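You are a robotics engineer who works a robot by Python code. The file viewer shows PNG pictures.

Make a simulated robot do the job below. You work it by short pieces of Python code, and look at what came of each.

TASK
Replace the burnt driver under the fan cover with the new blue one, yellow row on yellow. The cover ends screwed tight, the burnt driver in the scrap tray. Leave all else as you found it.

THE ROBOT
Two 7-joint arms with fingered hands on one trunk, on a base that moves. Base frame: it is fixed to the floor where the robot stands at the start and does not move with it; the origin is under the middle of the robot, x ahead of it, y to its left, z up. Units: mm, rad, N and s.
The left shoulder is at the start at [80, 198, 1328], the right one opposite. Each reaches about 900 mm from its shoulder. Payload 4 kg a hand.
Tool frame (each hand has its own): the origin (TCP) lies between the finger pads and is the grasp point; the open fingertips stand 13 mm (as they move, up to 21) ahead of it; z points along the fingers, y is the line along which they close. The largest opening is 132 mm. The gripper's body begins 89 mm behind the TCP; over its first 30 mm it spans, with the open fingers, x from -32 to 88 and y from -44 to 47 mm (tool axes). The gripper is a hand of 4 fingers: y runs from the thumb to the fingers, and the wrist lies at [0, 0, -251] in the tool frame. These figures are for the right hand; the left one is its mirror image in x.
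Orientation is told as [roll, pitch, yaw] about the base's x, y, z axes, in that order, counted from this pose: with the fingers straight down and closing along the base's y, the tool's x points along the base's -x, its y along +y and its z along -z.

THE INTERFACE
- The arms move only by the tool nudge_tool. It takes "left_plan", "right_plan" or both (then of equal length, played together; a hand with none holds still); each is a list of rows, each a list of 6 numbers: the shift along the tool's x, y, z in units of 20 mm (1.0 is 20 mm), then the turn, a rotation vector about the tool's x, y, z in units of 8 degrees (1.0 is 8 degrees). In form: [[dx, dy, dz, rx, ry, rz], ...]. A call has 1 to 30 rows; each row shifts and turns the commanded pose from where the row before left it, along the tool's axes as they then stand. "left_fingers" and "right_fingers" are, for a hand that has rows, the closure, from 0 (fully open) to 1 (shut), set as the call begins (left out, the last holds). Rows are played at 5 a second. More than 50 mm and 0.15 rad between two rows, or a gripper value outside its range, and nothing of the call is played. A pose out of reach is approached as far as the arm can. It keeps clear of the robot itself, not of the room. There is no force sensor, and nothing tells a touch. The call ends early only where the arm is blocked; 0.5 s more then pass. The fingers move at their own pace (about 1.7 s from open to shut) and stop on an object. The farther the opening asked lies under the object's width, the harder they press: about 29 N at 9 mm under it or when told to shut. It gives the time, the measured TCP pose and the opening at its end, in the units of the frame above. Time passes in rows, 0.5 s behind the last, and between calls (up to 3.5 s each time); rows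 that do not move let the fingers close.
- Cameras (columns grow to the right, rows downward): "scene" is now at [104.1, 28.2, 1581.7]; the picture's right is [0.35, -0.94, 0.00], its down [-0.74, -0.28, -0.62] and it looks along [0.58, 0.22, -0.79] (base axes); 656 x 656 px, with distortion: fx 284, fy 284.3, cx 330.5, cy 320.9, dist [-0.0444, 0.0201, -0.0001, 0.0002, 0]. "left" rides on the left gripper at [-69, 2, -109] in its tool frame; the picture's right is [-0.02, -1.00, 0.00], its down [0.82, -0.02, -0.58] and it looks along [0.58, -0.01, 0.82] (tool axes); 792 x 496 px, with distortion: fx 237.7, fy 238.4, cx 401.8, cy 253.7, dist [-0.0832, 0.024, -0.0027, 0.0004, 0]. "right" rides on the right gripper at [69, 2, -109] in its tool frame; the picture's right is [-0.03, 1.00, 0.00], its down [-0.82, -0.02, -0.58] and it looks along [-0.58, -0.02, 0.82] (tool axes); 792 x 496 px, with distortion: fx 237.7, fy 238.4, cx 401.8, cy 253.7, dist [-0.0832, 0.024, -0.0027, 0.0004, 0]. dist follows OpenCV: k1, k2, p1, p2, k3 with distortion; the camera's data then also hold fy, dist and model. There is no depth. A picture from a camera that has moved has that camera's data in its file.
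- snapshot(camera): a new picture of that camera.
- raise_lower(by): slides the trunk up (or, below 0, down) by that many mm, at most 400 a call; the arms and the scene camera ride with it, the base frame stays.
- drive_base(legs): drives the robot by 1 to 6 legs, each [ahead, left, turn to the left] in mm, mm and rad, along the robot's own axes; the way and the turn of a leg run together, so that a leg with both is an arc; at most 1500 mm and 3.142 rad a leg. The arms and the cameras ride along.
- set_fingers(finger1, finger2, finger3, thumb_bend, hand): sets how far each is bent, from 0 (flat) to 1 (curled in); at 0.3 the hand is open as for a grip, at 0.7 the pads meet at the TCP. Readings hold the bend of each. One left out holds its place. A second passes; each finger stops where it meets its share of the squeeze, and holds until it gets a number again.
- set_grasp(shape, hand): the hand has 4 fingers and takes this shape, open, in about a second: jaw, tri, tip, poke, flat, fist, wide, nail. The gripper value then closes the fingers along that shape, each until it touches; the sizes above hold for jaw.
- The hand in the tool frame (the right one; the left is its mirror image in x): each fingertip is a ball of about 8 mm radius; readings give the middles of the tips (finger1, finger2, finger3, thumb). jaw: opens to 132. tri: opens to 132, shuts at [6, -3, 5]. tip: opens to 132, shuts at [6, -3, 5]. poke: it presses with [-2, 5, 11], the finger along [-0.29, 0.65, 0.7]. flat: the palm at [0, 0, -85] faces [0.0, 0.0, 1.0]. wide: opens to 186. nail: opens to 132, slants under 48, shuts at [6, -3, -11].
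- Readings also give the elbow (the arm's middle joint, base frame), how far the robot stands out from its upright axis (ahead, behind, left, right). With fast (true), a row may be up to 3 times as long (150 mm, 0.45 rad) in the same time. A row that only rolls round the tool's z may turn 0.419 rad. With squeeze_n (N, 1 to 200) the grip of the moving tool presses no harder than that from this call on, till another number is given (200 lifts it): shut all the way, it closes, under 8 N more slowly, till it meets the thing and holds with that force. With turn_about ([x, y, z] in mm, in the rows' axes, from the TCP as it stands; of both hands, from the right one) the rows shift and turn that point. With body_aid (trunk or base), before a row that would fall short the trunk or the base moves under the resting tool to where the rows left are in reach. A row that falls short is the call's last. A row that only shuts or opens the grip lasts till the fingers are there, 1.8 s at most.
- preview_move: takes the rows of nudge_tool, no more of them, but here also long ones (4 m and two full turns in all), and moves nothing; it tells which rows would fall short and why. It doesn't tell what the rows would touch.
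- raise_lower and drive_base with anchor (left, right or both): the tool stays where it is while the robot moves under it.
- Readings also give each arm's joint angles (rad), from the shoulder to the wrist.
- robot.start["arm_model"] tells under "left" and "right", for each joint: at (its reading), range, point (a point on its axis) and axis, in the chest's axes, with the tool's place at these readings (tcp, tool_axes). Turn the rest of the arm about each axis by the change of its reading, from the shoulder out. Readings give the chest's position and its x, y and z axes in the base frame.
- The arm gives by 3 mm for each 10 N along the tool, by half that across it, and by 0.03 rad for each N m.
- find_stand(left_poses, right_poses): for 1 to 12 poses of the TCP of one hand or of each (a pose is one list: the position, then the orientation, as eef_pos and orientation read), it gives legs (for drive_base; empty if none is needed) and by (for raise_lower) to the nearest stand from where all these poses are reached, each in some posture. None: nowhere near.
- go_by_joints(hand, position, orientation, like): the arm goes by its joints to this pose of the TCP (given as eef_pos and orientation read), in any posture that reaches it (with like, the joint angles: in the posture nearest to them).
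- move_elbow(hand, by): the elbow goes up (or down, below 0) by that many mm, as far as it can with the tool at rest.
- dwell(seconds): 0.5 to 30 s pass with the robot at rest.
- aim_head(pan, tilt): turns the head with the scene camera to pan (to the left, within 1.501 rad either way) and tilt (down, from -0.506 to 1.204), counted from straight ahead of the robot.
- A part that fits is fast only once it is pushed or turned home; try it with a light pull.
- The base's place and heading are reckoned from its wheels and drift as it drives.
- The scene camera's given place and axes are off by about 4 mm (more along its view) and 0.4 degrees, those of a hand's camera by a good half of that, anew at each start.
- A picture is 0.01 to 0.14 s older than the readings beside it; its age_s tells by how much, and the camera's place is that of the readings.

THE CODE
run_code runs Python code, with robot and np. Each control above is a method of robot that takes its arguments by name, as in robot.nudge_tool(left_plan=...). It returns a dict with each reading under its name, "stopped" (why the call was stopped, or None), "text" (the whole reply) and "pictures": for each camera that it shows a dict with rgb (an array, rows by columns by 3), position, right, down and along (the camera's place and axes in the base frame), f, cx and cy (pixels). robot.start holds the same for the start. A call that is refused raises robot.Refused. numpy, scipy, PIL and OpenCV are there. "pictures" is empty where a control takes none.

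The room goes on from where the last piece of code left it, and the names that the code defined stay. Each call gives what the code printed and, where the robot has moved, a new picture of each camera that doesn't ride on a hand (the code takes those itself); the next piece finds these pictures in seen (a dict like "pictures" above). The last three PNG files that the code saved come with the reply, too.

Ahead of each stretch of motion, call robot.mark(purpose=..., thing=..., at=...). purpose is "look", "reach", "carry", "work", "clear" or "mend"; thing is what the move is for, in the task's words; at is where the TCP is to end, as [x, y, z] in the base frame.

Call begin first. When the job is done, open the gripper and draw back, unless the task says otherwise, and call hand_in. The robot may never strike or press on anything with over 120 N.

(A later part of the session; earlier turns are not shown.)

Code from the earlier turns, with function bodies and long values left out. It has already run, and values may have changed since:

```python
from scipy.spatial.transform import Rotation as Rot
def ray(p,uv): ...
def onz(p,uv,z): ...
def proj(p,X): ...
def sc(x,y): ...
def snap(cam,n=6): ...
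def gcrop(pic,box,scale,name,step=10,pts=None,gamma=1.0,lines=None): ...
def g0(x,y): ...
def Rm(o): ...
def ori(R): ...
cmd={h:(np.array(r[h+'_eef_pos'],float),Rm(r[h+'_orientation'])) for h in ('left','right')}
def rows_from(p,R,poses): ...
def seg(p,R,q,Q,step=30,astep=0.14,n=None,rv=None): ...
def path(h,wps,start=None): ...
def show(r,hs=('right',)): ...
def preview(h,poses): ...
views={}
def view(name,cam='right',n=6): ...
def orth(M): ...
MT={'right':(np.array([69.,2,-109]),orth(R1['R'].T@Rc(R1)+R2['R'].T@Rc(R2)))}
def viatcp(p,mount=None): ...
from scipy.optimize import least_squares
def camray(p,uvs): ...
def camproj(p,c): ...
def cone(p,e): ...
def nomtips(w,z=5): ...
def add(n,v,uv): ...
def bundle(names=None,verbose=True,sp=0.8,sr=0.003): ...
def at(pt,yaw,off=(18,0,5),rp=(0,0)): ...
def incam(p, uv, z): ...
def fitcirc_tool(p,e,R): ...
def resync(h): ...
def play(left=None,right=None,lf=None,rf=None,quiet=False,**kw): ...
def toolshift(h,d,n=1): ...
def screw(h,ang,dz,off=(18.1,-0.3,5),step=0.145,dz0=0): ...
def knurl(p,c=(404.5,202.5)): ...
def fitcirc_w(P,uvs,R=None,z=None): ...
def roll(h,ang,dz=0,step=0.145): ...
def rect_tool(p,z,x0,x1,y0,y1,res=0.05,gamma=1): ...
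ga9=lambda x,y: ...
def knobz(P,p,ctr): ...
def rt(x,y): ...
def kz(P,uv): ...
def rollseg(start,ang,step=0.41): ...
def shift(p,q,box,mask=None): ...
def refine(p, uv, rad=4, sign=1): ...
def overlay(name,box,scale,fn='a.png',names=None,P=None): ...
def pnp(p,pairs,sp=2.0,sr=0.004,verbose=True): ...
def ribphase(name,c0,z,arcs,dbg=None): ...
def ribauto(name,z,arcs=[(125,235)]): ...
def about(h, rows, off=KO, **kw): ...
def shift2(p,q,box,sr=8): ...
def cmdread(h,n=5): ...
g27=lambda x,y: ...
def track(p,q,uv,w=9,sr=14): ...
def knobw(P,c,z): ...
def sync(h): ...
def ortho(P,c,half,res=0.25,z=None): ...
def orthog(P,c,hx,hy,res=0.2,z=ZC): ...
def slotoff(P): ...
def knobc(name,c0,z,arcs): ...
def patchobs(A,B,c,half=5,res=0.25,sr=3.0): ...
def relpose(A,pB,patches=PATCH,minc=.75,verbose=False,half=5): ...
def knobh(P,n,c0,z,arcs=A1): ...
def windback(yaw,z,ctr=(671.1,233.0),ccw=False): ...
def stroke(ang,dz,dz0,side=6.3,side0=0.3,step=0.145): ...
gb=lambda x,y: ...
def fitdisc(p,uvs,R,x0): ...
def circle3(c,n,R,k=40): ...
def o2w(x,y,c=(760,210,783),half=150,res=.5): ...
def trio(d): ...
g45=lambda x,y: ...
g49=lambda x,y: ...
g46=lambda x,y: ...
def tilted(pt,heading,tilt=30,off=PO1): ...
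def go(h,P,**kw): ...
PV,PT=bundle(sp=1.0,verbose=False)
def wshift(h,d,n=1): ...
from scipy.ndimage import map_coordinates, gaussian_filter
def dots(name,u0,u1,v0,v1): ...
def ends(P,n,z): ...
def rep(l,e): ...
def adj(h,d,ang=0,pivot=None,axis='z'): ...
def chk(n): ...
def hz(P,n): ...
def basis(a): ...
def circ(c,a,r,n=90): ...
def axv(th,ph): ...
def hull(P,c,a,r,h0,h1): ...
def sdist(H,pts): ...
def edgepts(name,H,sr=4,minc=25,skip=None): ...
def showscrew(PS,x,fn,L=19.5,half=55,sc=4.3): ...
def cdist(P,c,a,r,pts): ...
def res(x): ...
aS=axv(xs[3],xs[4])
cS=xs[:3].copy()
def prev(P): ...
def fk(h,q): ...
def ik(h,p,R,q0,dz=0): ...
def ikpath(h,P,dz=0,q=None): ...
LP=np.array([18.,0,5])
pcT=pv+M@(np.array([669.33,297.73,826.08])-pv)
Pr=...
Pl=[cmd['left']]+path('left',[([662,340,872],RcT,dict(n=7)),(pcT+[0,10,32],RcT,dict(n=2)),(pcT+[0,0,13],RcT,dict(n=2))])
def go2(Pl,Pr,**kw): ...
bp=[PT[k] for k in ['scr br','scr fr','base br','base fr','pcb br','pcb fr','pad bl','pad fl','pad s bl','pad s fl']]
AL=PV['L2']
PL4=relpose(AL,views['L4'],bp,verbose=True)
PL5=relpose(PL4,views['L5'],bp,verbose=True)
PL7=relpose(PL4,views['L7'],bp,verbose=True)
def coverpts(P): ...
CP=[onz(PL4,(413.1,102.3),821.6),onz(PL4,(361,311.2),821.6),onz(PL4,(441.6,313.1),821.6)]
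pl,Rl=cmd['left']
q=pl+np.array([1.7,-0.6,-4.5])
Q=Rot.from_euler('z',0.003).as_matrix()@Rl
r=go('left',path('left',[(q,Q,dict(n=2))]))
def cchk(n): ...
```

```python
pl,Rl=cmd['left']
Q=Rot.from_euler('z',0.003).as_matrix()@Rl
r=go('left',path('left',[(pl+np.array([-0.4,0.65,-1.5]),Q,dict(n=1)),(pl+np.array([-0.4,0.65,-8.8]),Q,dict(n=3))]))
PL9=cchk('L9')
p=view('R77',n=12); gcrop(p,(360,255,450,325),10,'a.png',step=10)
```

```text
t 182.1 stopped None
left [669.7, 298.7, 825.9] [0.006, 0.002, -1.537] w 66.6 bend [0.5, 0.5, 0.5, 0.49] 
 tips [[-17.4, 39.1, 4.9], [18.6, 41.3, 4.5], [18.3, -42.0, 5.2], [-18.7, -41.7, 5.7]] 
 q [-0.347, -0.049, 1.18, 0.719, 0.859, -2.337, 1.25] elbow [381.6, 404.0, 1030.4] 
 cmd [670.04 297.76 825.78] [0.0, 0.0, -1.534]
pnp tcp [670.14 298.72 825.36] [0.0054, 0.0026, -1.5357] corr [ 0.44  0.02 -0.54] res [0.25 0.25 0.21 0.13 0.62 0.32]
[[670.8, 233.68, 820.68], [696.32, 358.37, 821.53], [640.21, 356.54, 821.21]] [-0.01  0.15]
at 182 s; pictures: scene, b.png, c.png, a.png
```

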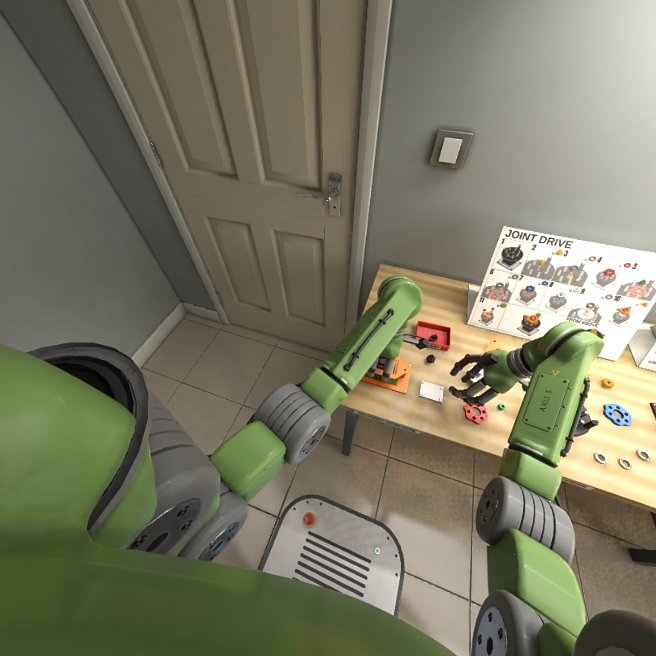

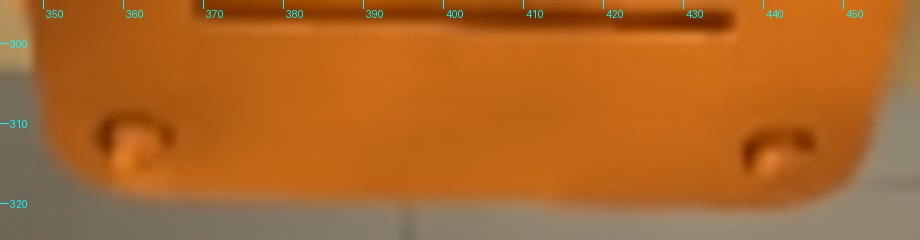

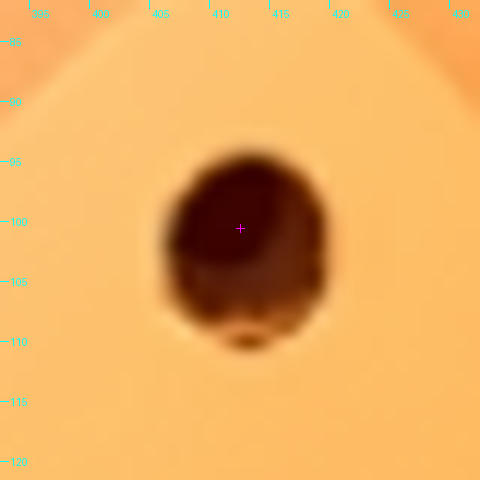

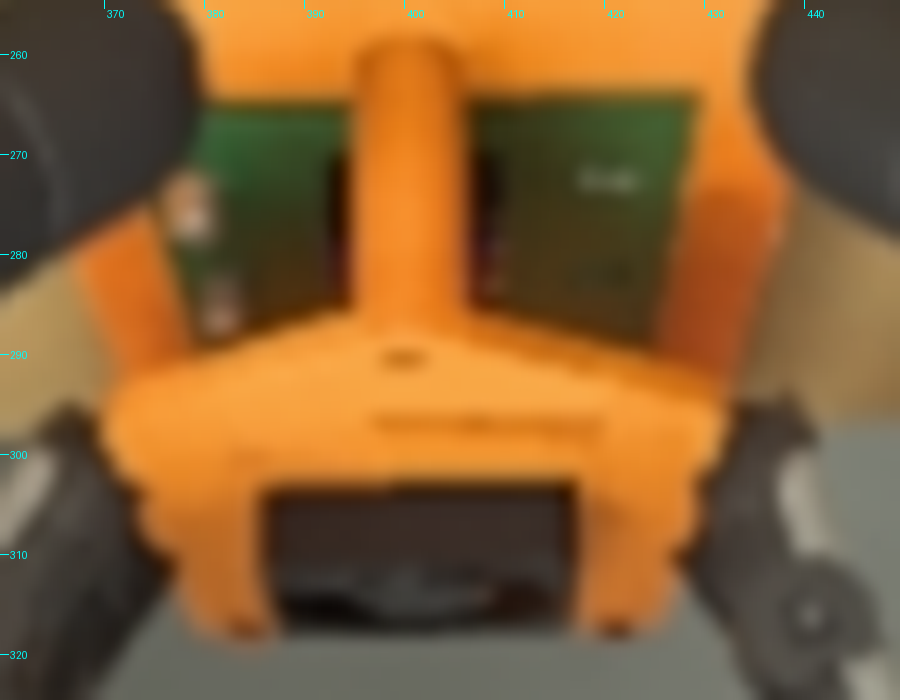

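```python
pl,Rl=cmd['left']
robot.mark(purpose="clear",thing="fan cover",at=[float(pl[0]),float(pl[1]),862.0])
r=go('left',[(pl,Rl)]*3+path('left',[(pl+np.array([0,0,10]),Rl,dict(n=1)),(pl+np.array([2,-3,36]),Rl,dict(n=1))]),lf=0.36)
p=view('L10','left',n=12); PL10=relpose(PL4,p,bp,verbose=True)
gcrop(p,(320,50,500,300),4,'a.png',step=20)
gcrop(p,(390,82,430,122),14,'c.png',step=5,pts=proj(PL10,[PT['post']]))
p=view('R78',n=12); gcrop(p,(360,255,450,325),10,'b.png',step=10)
```

```text
t 184.4 stopped None
left [670.6, 294.3, 862.0] [0.006, 0.004, -1.534] w 82.5 bend [0.44, 0.45, 0.44, 0.45] 
 tips [[-17.9, 49.6, 4.8], [17.8, 49.3, 4.6], [18.0, -49.4, 4.4], [-17.9, -50.3, 4.9]] 
 q [-0.354, -0.04, 1.288, 0.654, 0.929, -2.435, 1.325] elbow [387.9, 400.0, 1050.5] 
 cmd [672.04 294.76 861.78] [0.0, 0.0, -1.534]
pnp tcp [671.07 295.08 862.21] [0.0064, 0.0046, -1.5338] corr [0.47 0.78 0.21] res [0.31 0.43 0.18 0.09 0.58 1.  ]
at 184 s; pictures: scene, a.png, c.png, b.png
```

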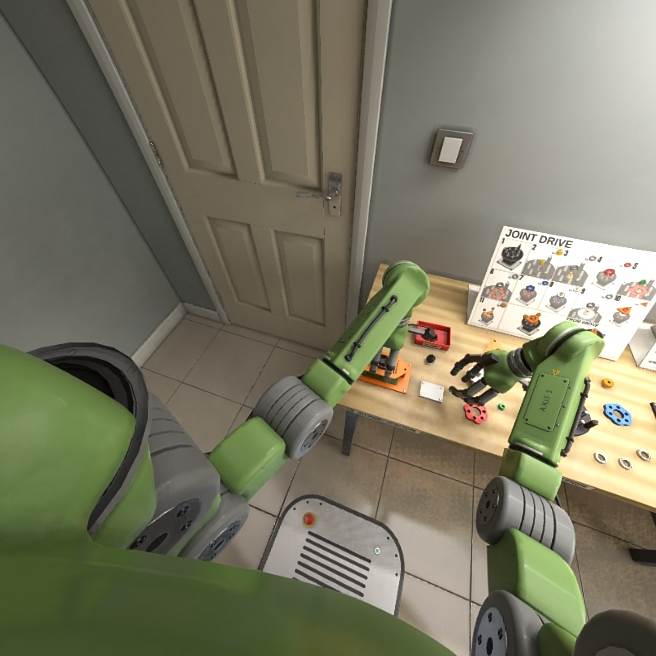

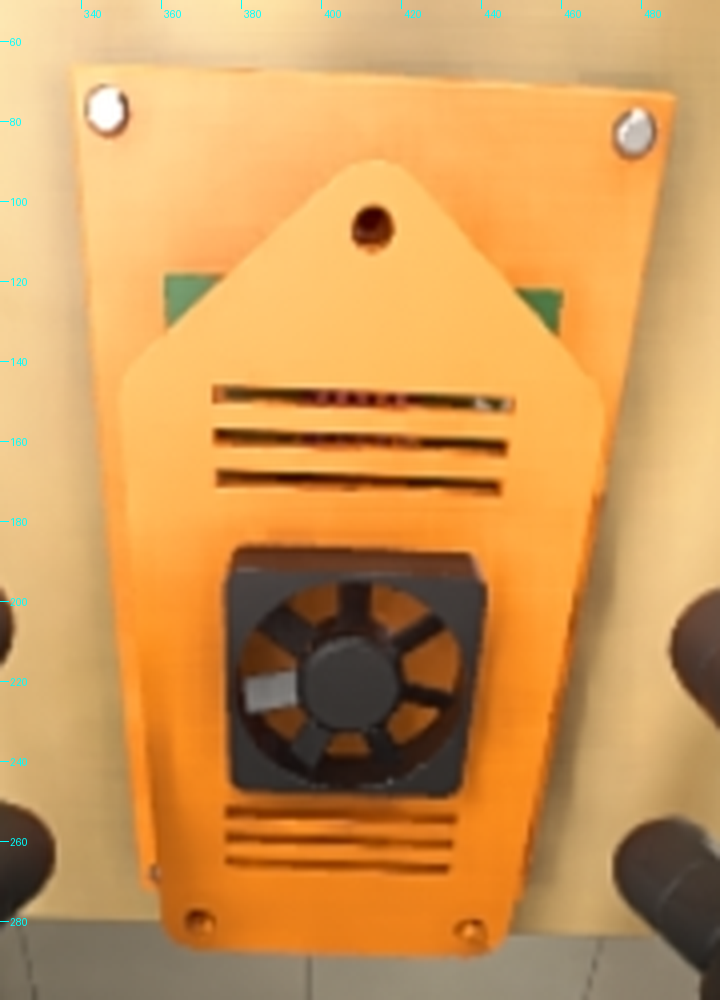

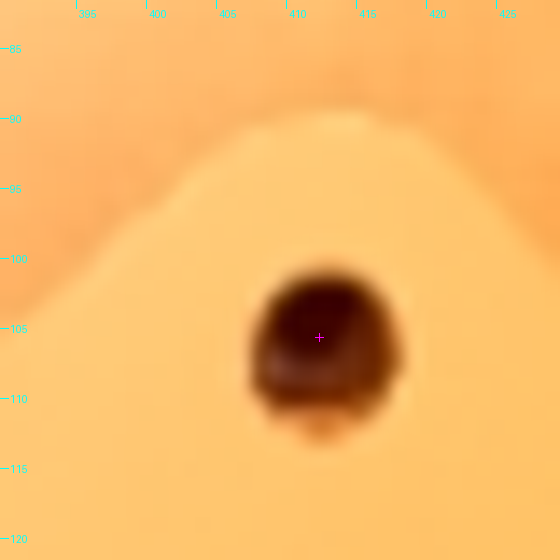

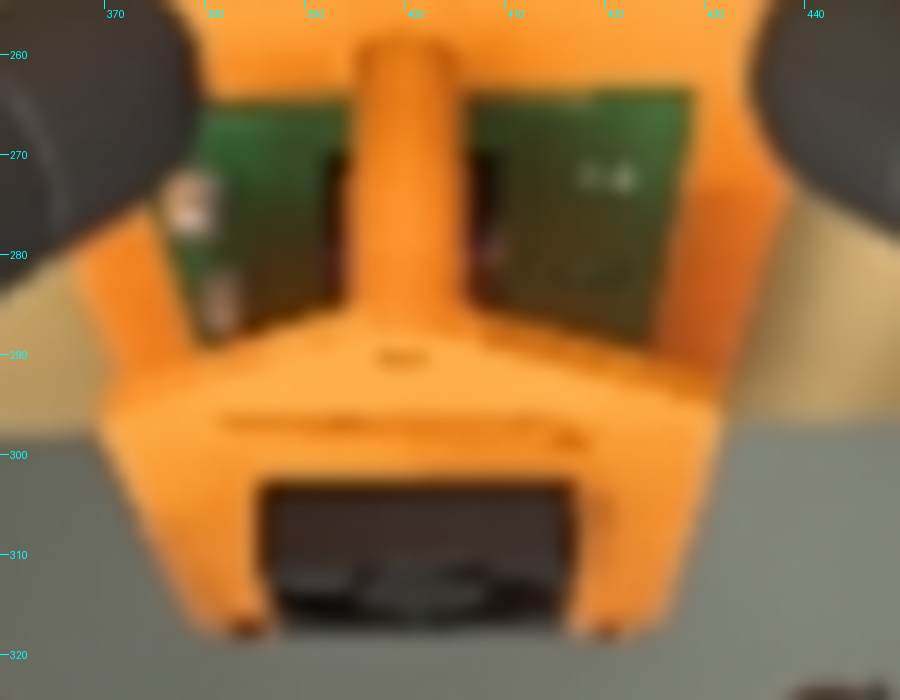

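```python
print('hole',onz(PL10,(412.8,106.9),821.3))
p=views['R61']; P61=viatcp(p)
f=gcrop(p,(300,50,520,240),4.5,'a.png',step=20)
for uv in [(338,78),(503,152),(316,187),(440,223)]: print(onz(P61,uv,807))
def intool(p,uv,xplane):
    t,M=MT[p['cam']]; P=viatcp(p); o,d=ray(P,uv); o=p['R'].T@(o-p['tcp']); d=p['R'].T@d
    return o+d*(xplane-o[0])/d[0]
gcrop(p,(200,150,620,400),2.4,'b.png',step=20,gamma=0.7)
gcrop(views['R50'],(180,0,420,240),4,'c.png',step=20)
```

```text
hole [670.77 233.57 821.3 ]
[800.71 125.23 807.  ]
[791.75 219.98 807.  ]
[869.29 130.91 807.  ]
[860.93 225.53 807.  ]
at 184 s; pictures: a.png, b.png, c.png
```

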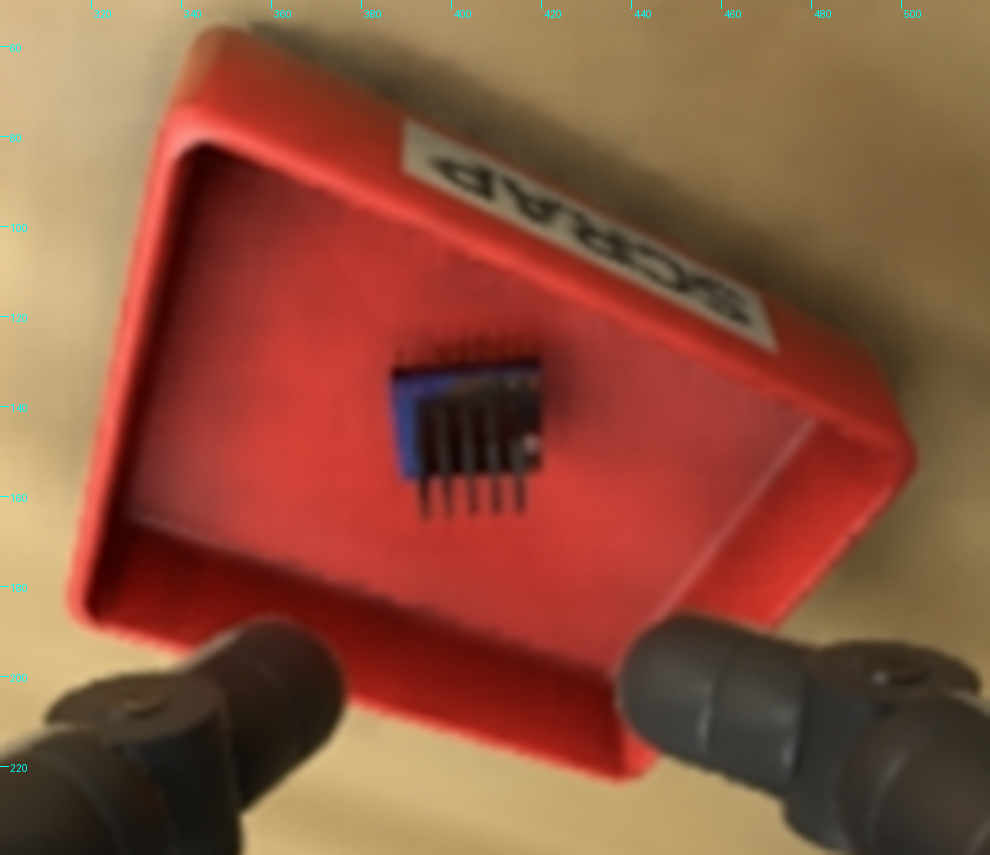

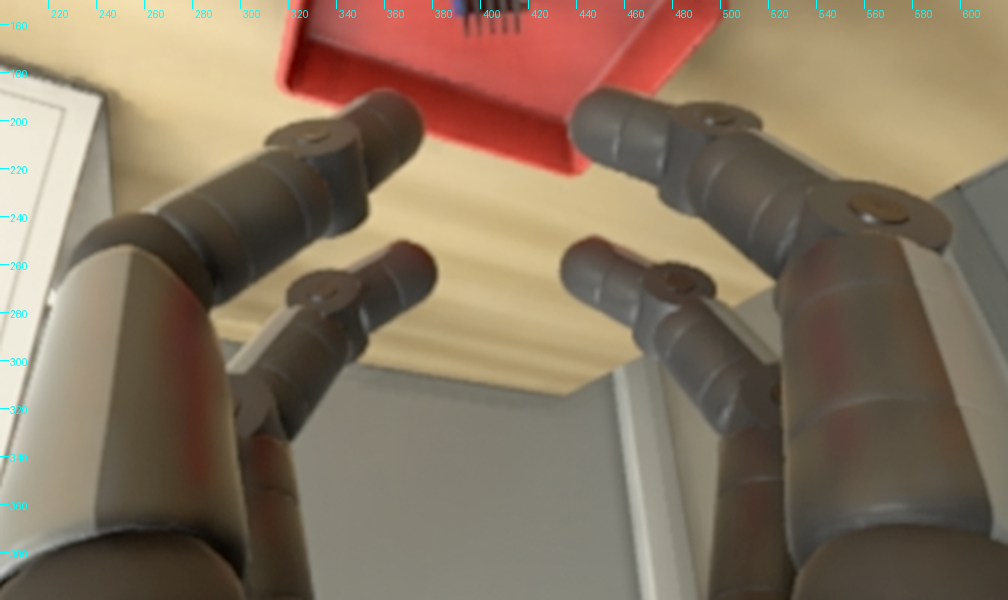

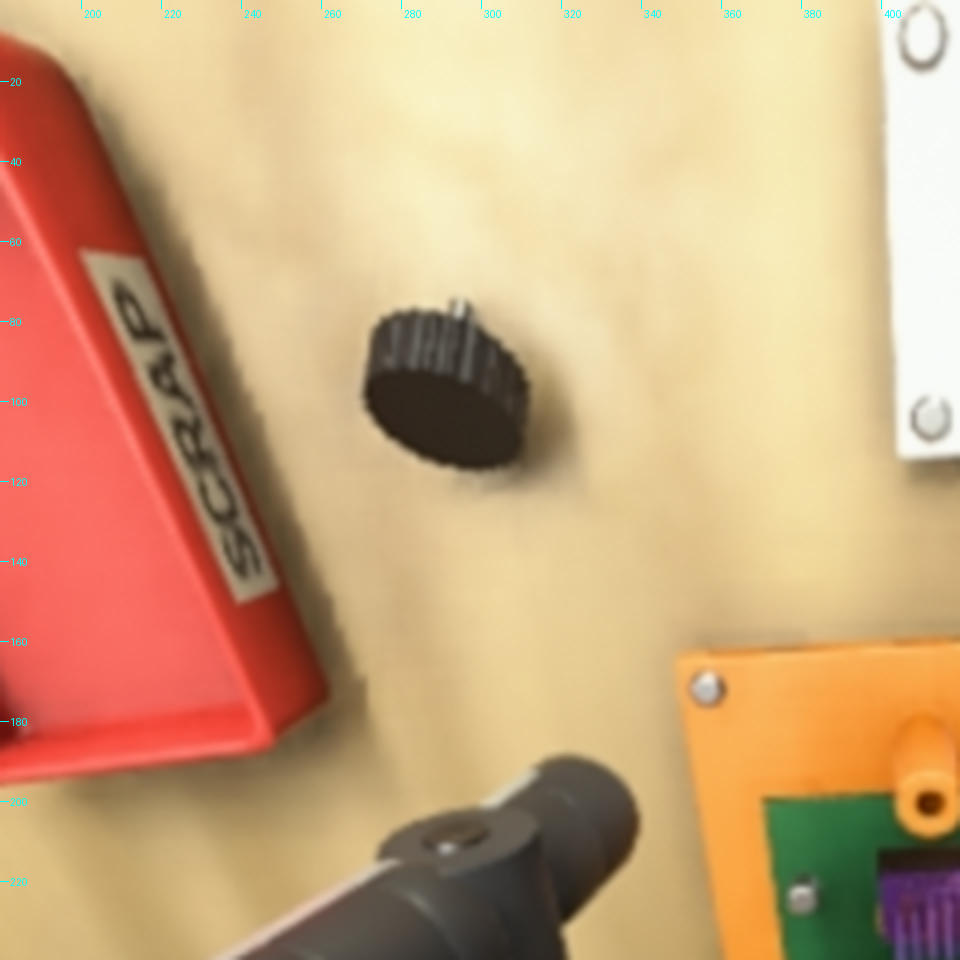

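```python
P50=PV['R50']
def tri2(obs):
    A_=np.zeros((3,3)); b=np.zeros(3)
    for P,uv in obs:
        o,d=ray(P,uv); M=np.eye(3)-np.outer(d,d); A_+=M; b+=M@o
    return np.linalg.solve(A_,b)
for a_,b_ in [((199.7,62),(389.3,86.5)),((215.8,64.3),(389.6,76.3)),((239.2,150.2),(472,127.3)),((249,146.2),(467.5,116))]:
    print('label',np.round(tri2([(P50,a_),(P61,b_)]),1))
for uv in [(245.5,186),(262,173)]: print(onz(P50,uv,807),onz(P50,uv,803),onz(P50,uv,781))
for uv in [(231,100),(245,135)]: print('foot',onz(P50,uv,781))
print('rim corner',tri2([(P50,(247,186)),(P61,(503,151))]))
for uv in [(331,206.5),(498.5,199.5),(565.5,236),(311,209),(517,201),(596,245)]: print(uv,np.round(intool(views['R61'],uv,27),1))
for uv in [(334,270.5),(481,268),(320,272),(497,270),(299,320),(521,315)]: print(uv,np.round(intool(views['R61'],uv,-9),1))
print(views['R61']['tips'])
```

```text
label [795.8 148.4 800.1]
label [796.5 148.5 784.9]
label [792.2 198.2 799.7]
label [792.5 198.3 786. ]
[792.9  221.82 807.  ] [795.69 223.14 803.  ] [811.   230.38 781.  ]
[776.9  213.04 807.  ] [779.3  214.15 803.  ] [792.5  220.23 781.  ]
foot [797.34 168.26 781.  ]
foot [795.88 191.19 781.  ]
rim corner [792.84 222.24 804.29]
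(331, 206.5) [ 27.  -30.1 -16.9]
(498.5, 199.5) [ 27.   37.1 -13.7]
(565.5, 236) [ 27.   48.5 -42.7]
(311, 209) [ 27.  -37.6 -18.7]
(517, 201) [ 27.   44.1 -15.4]
(596, 245) [ 27.   54.8 -48.1]
(334, 270.5) [ -9.  -36.7 -12.3]
(481, 268) [ -9.   36.2 -12.7]
(320, 272) [ -9.  -43.6 -13.3]
(497, 270) [ -9.   43.6 -14.6]
(299, 320) [ -9.  -43.9 -43.3]
(521, 315) [ -9.   44.1 -42.9]
[[ 18.2  23.7   4.1]
 [-18.4  22.1   5. ]
 [-18.  -21.7   4.4]
 [ 18.8 -22.3   5. ]]
at 184 s; pictures: none, as the robot has not moved
```

```python
def graspS(c,a,depth=3.2,phi=12):
    z=-a; y=np.cross([0,0,1.],z); y/=np.linalg.norm(y); x=np.cross(y,z)
    R=np.array([x,y,z]).T@Rot.from_euler('z',phi,degrees=True).as_matrix()
    return c-depth*a-R@LP,R
qs,Qs=graspS(cS,aS); print(qs,ori(Qs),np.round(Qs,2))
robot.mark(purpose="reach",thing="cover screw",at=[float(v) for v in qs])
pre=qs+22*aS+np.array([0,0,3])
P=seg(*cmd['left'],pre,Qs,n=8)
P=[(p_+np.array([0,0,14*np.sin(np.pi*(i+1)/8)]),R_) for i,(p_,R_) in enumerate(P)]
for p_,R_ in P: print(np.round(p_+R_@[18,25,5]),np.round(p_+R_@[18,-25,5]),np.round(p_+R_@[-18,-25,5]))
r=go('left',P,lf=0.765,squeeze_n=200)
p=view('L11','left',n=12); gcrop(p,(300,180,520,380),4.5,'a.png',step=20,gamma=0.7)
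p=view('R79',n=12); gcrop(p,(200,160,400,330),5,'b.png',step=20,gamma=0.7)
```

```text
[744.01 163.39 811.05] [ 0.24 -0.85 -2.  ] [[ 0.28  0.96 -0.09]
 [ 0.6  -0.24 -0.76]
 [-0.75  0.16 -0.64]]
[706. 298. 856.] [656. 298. 856.] [656. 262. 860.]
[716. 281. 855.] [666. 284. 854.] [665. 249. 862.]
[726. 265. 852.] [676. 269. 851.] [673. 235. 862.]
[736. 248. 848.] [687. 255. 846.] [682. 222. 861.]
[746. 232. 842.] [697. 240. 838.] [690. 209. 857.]
[755. 215. 834.] [707. 224. 829.] [699. 197. 851.]
[765. 198. 825.] [717. 209. 819.] [708. 184. 843.]
[774. 181. 815.] [727. 193. 808.] [717. 172. 834.]
t 186.5 stopped None
left [746.0, 179.2, 827.6] [0.248, -0.841, -2.004] w 30.6 bend [0.61, 0.61, 0.61, 0.6] 
 tips [[-17.6, 23.1, 5.1], [18.2, 22.5, 3.8], [18.6, -23.4, 4.9], [-18.2, -22.9, 5.7]] 
 q [-0.157, 0.435, 0.625, 0.492, 1.449, -1.836, 0.382] elbow [464.2, 419.8, 1034.9] 
 cmd [745.93 180.11 828.21] [0.242, -0.846, -2.004]
at 187 s; pictures: scene, a.png, b.png
```

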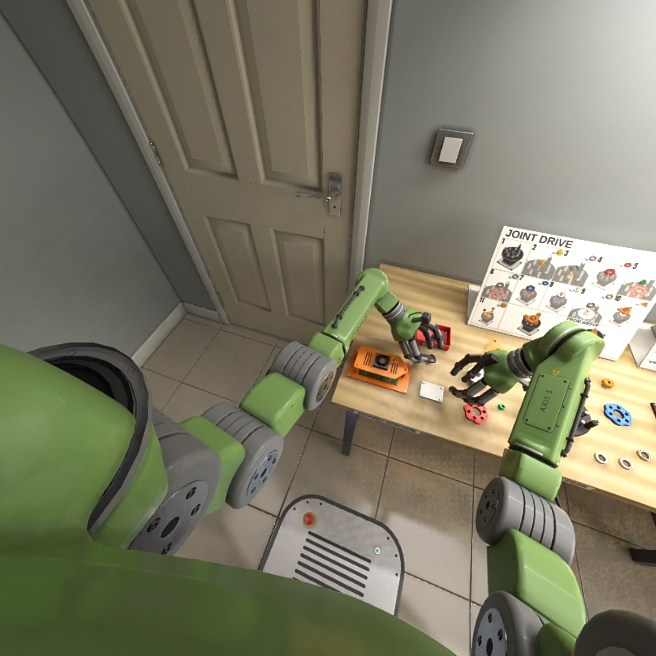

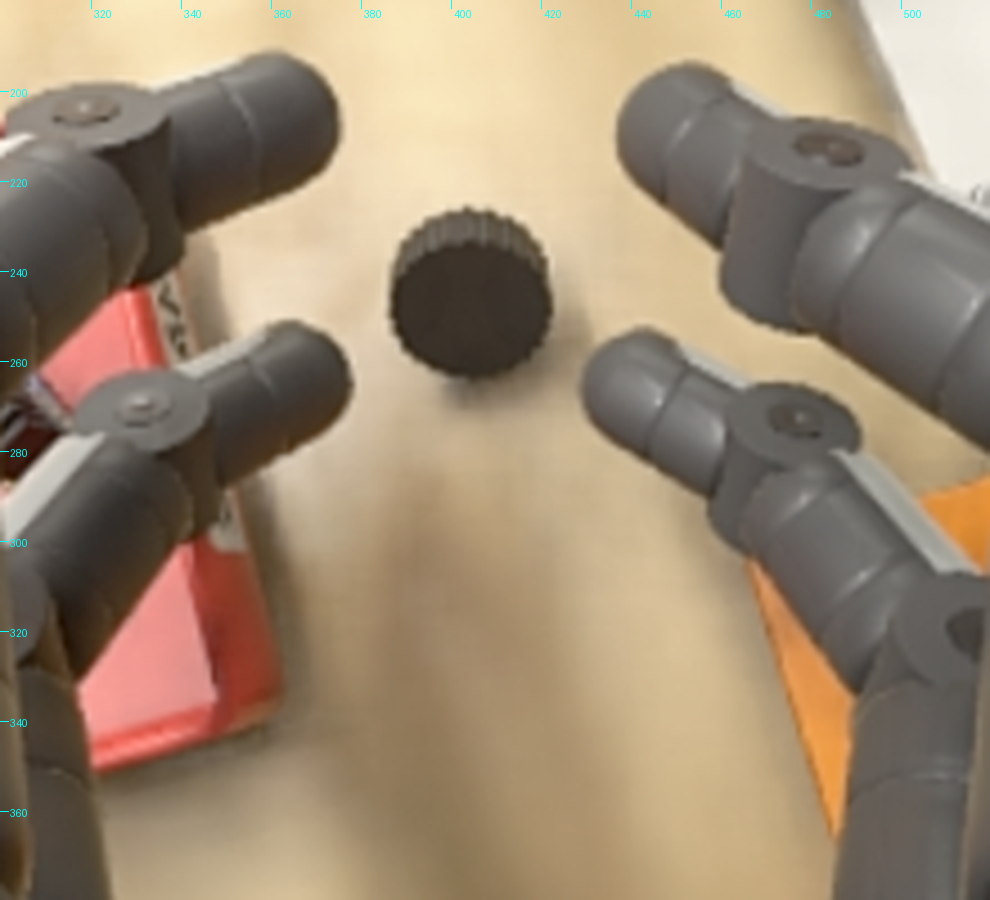

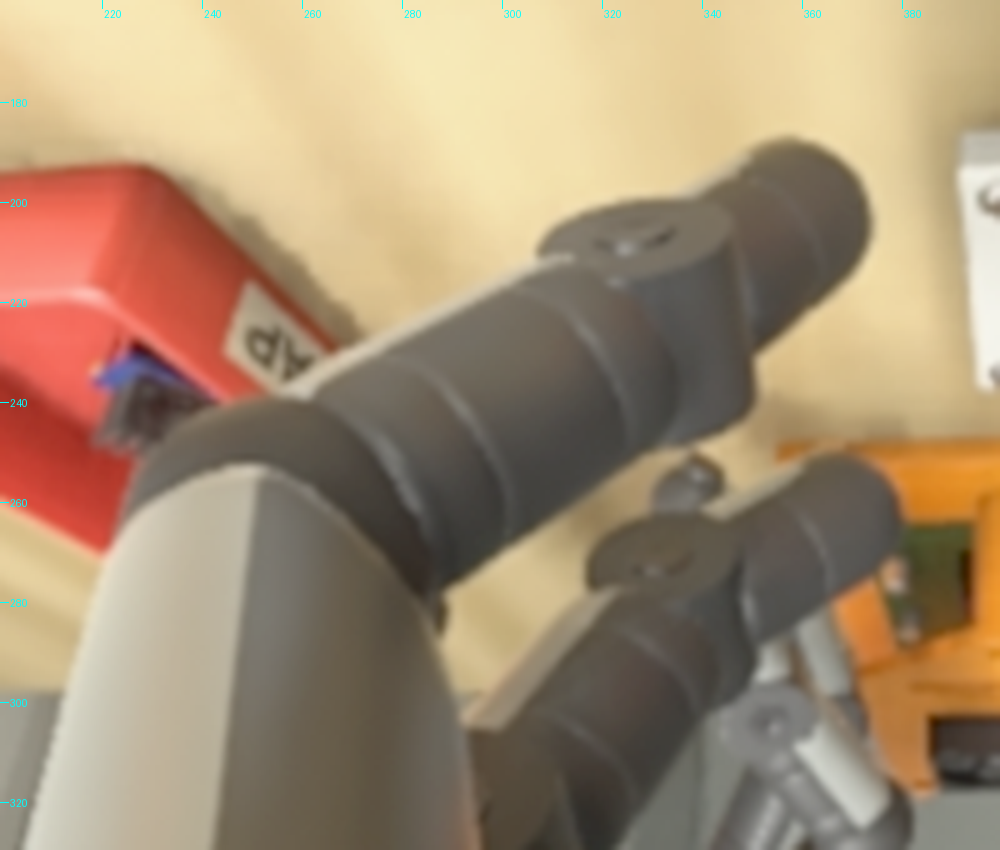

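```python
p=views['L11']; PL11=viatcp(p)
def fitknob(name,P,c0,a0,sa=0.03,sd=1.5,sr=(4,2.5,2),R_=12.05,H=9.8,minc=18,mask=None,verbose=True):
    a0,e,f=basis(a0); x=np.zeros(5); vd=(c0-P['position']); vd/=np.linalg.norm(vd)
    mk=lambda x:(c0+x[:3],(a0+x[3]*e+x[4]*f)/np.linalg.norm(a0+x[3]*e+x[4]*f))
    for s_ in sr:
        E=edgepts(name,hull(P,*mk(x),R_,0,H),sr=s_,minc=minc)
        if mask: E=E[[mask(*u) for u in E]]
        res=lambda x:np.r_[sdist(hull(P,*mk(x),R_,0,H),E)/.5,x[3:]/sa,(x[:3]@vd)/sd]
        h=np.array([.05,.05,.05,.004,.004]); jac=lambda x:np.array([(res(x+np.eye(5)[i]*h[i])-res(x-np.eye(5)[i]*h[i]))/(2*h[i]) for i in range(5)]).T
        x=least_squares(res,x,jac=jac,loss='soft_l1',x_scale=[1,1,1,.05,.05]).x
    c,a=mk(x)
    if verbose: print(name,'n',len(E),'rms',round(float(np.sqrt(np.mean((res(x)[:-3]*.5)**2))),2),'c',np.round(c,2),'a',np.round(a,3),'tool c',np.round(P['R'].T@(c-P['tcp']),2),'tool a',np.round(P['R'].T@a,3))
    return c,a,E
c,a,E=fitknob('L11',PL11,cS,aS)
def showknob(name,P,c,a,E,fn,half=30,sc=14,gamma=.6):
    u=proj(P,c-4*a)[0]; box=(int(u[0])-half,int(u[1])-half,int(u[0])+half,int(u[1])+half); H=hull(P,c,a,12.05,0,9.8); T=proj(P,circ(c,a,12.05))
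    gcrop(views[name],box,sc,fn,step=10,gamma=gamma,lines=[np.r_[H,H[:1]],np.r_[T,T[:1]]],pts=E)
showknob('L11',PL11,c,a,E,'a.png')
print('expected tool c',Qs.T@(cS-cmd['left'][0]),'cmdread',cmdread('left'))
t=np.array(p['tips']); print(proj(PL11,p['tcp']+t@p['R'].T))
```

```text
L11 n 45 rms 0.7 c [749.8  167.75 783.23] a [0.07 0.74 0.67] tool c [27.2  -0.87 37.06] tool a [-0.04 -0.   -1.  ]
expected tool c [20.25 -0.48 25.73] cmdread [746.22 180.06 828.2 ]
[[360.   208.58]
 [365.25 265.72]
 [442.33 266.93]
 [449.86 209.32]]
at 187 s; pictures: scene, a.png
```

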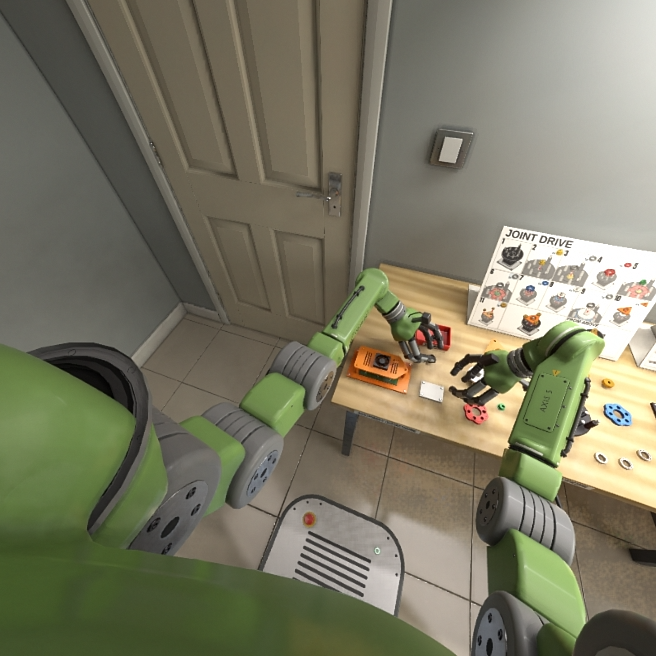

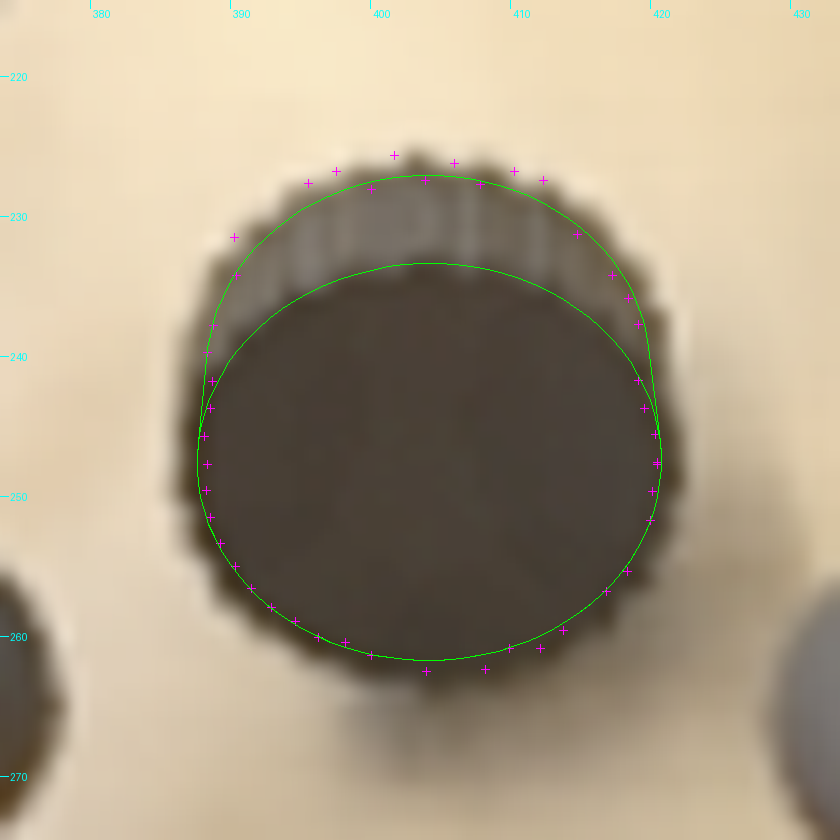

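```python
def edgepts(name,H,sr=4,minc=25,ds=1.0):
    a=views[name]['rgb'].astype(float); g=a[...,0]*.6+a[...,1]*.4
    out=[]; ctr=H.mean(0); Hc=np.r_[H,H[:1]]; L=np.r_[0,np.cumsum(np.linalg.norm(np.diff(Hc,axis=0),axis=1))]
    q=lambda s:np.array([np.interp(s%L[-1],L,Hc[:,0]),np.interp(s%L[-1],L,Hc[:,1])])
    for s in np.arange(0,L[-1],ds):
        p_=q(s); t=q(s+1)-q(s-1); n=np.array([t[1],-t[0]]); n/=np.linalg.norm(n)
        if n@(p_-ctr)<0: n=-n
        d=np.arange(-sr,sr+.01,.1); pr=map_coordinates(g,[p_[1]+n[1]*d,p_[0]+n[0]*d],order=3); gr=np.gradient(pr,.1); i=np.argmax(gr)
        if gr[i]>minc and 3<i<len(d)-4: out.append(p_+n*d[i])
    return np.array(out)
c,a,E=fitknob('L11',PL11,cS,aS,minc=10)
showknob('L11',PL11,c,a,E,'a.png')
c2,a2,E=fitknob('L11',PL11,cS,aS,minc=10,sd=0.2,sa=0.02)
```

```text
L11 n 119 rms 0.28 c [748.92 172.9  797.82] a [0.08 0.75 0.65] tool c [19.2  -0.57 23.8 ] tool a [-0.01 -0.   -1.  ]
L11 n 119 rms 0.31 c [748.97 172.62 796.96] a [0.08 0.75 0.65] tool c [19.69 -0.59 24.55] tool a [-0.01 -0.   -1.  ]
at 187 s; pictures: a.png
```

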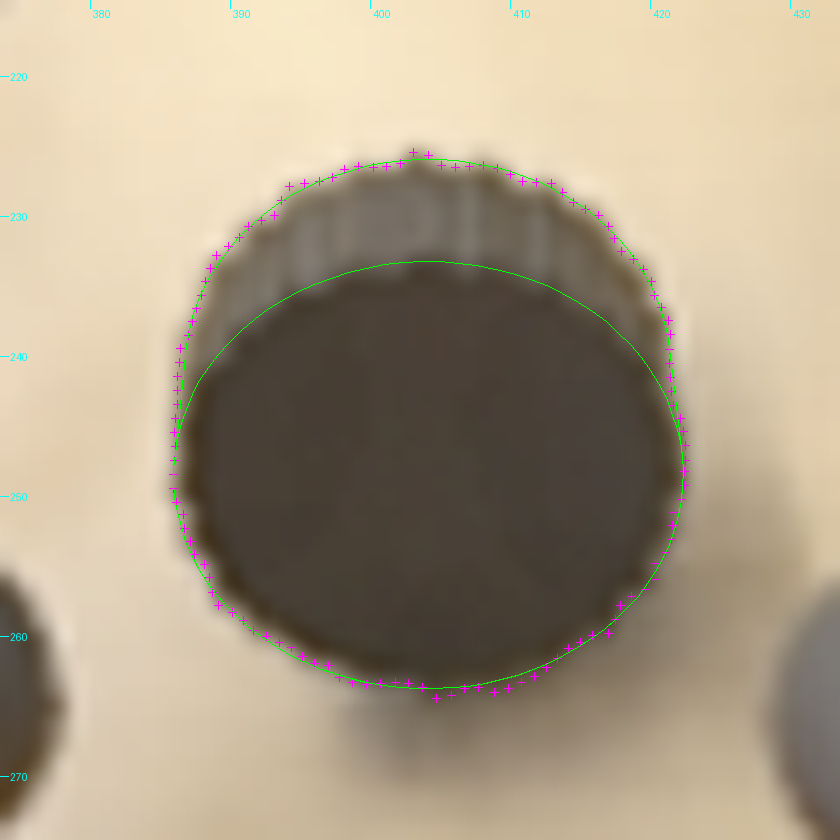

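```python
pl,Rl=cmd['left']
r=go('left',path('left',[(pl+Rl@np.array([1.0,-0.6,14]),Rl,dict(n=2)),(pl+Rl@np.array([1.6,-0.6,22.7]),Rl,dict(n=2))]))
p=view('L12','left',n=12); PL12=viatcp(p); gcrop(p,(300,200,500,380),4.8,'b.png',step=20,gamma=0.7)
c,a,E=fitknob('L12',PL12,c2,a2,minc=10,sd=.5,sa=.02,mask=lambda u,v:abs(u-404)<17)
showknob('L12',PL12,c,a,E,'a.png',half=40,sc=11)
```

```text
t 187.8 stopped None
left [744.1, 164.2, 809.9] [0.247, -0.842, -2.003] w 30.7 bend [0.61, 0.61, 0.61, 0.6] 
 tips [[-17.6, 23.1, 5.1], [18.2, 22.5, 3.8], [18.6, -23.4, 4.9], [-18.2, -22.9, 5.7]] 
 q [-0.187, 0.466, 0.565, 0.478, 1.417, -1.768, 0.337] elbow [466.2, 413.4, 1028.4] 
 cmd [743.82 163.97 812.3 ] [0.242, -0.846, -2.004]
L12 n 78 rms 0.36 c [748.91 173.43 796.77] a [0.08 0.74 0.67] tool c [16.72  0.25  1.08] tool a [-0.03  0.01 -1.  ]
at 188 s; pictures: scene, b.png, a.png
```

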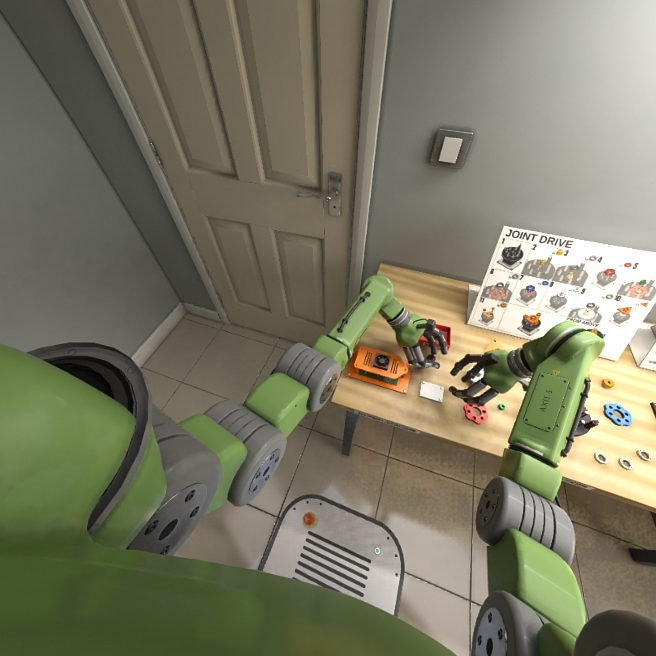

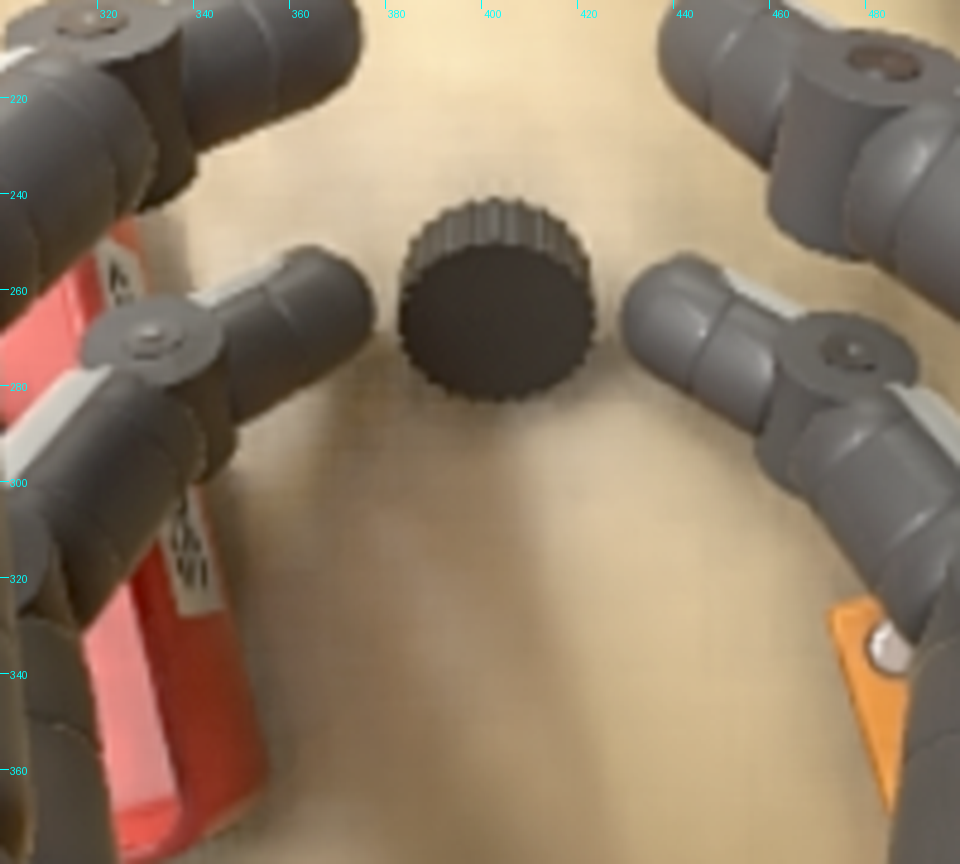

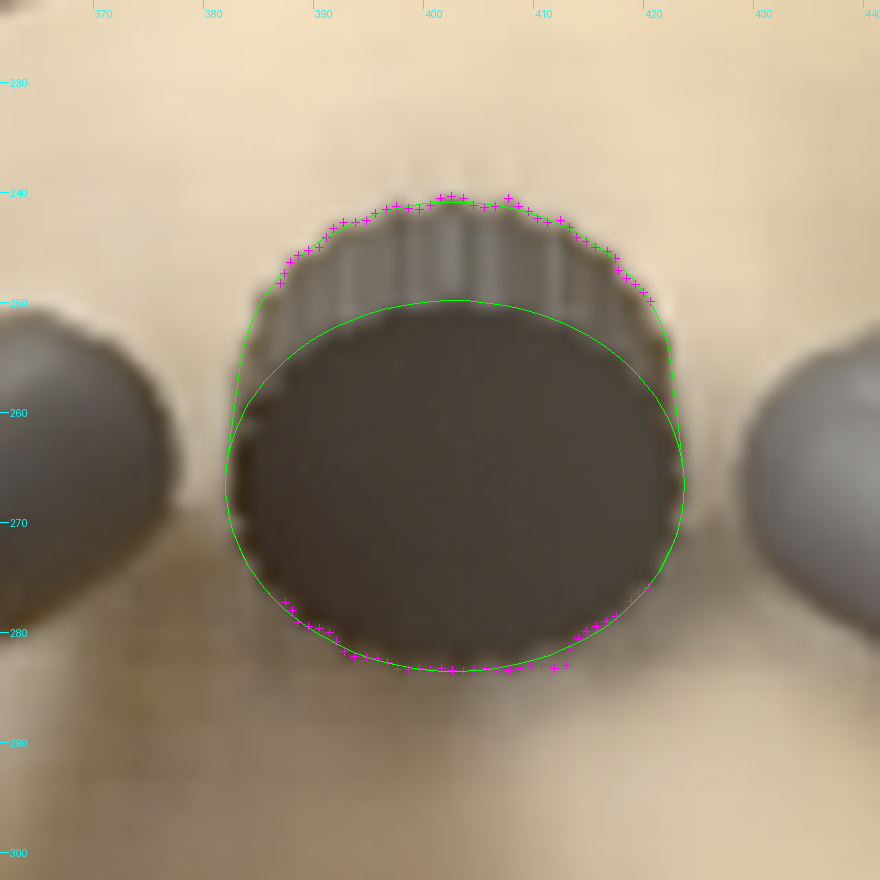

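```python
pl,Rl=cmd['left']
r=go('left',[(pl+Rl@np.array([-0.4,0,0]),Rl)]*3,lf=1.0)
p=view('L13','left',n=12); PL13=viatcp(p); gcrop(p,(300,180,500,340),4.8,'b.png',step=20,gamma=0.7)
c,a,E=fitknob('L13',PL13,c,a,minc=10,sd=.5,sa=.03,mask=lambda u,v:abs(u-404)<14)
showknob('L13',PL13,c,a,E,'a.png',half=40,sc=11)
```

```text
t 193.4 stopped None
left [744.8, 163.6, 812.1] [0.247, -0.842, -2.003] w 7.8 bend [0.71, 0.65, 0.65, 0.73] 
 tips [[-17.9, 4.8, 4.4], [18.2, 17.2, 3.7], [17.9, -17.1, 3.8], [-17.8, -3.5, 3.2]] 
 q [-0.187, 0.464, 0.569, 0.48, 1.419, -1.77, 0.34] elbow [466.2, 413.4, 1028.4] 
 cmd [743.71 163.73 812.6 ] [0.242, -0.846, -2.004]
L13 n 61 rms 0.35 c [749.4  174.04 798.24] a [0.07 0.71 0.7 ] tool c [17.93 -0.36  0.65] tool a [-0.08  0.01 -1.  ]
at 194 s; pictures: scene, b.png, a.png
```

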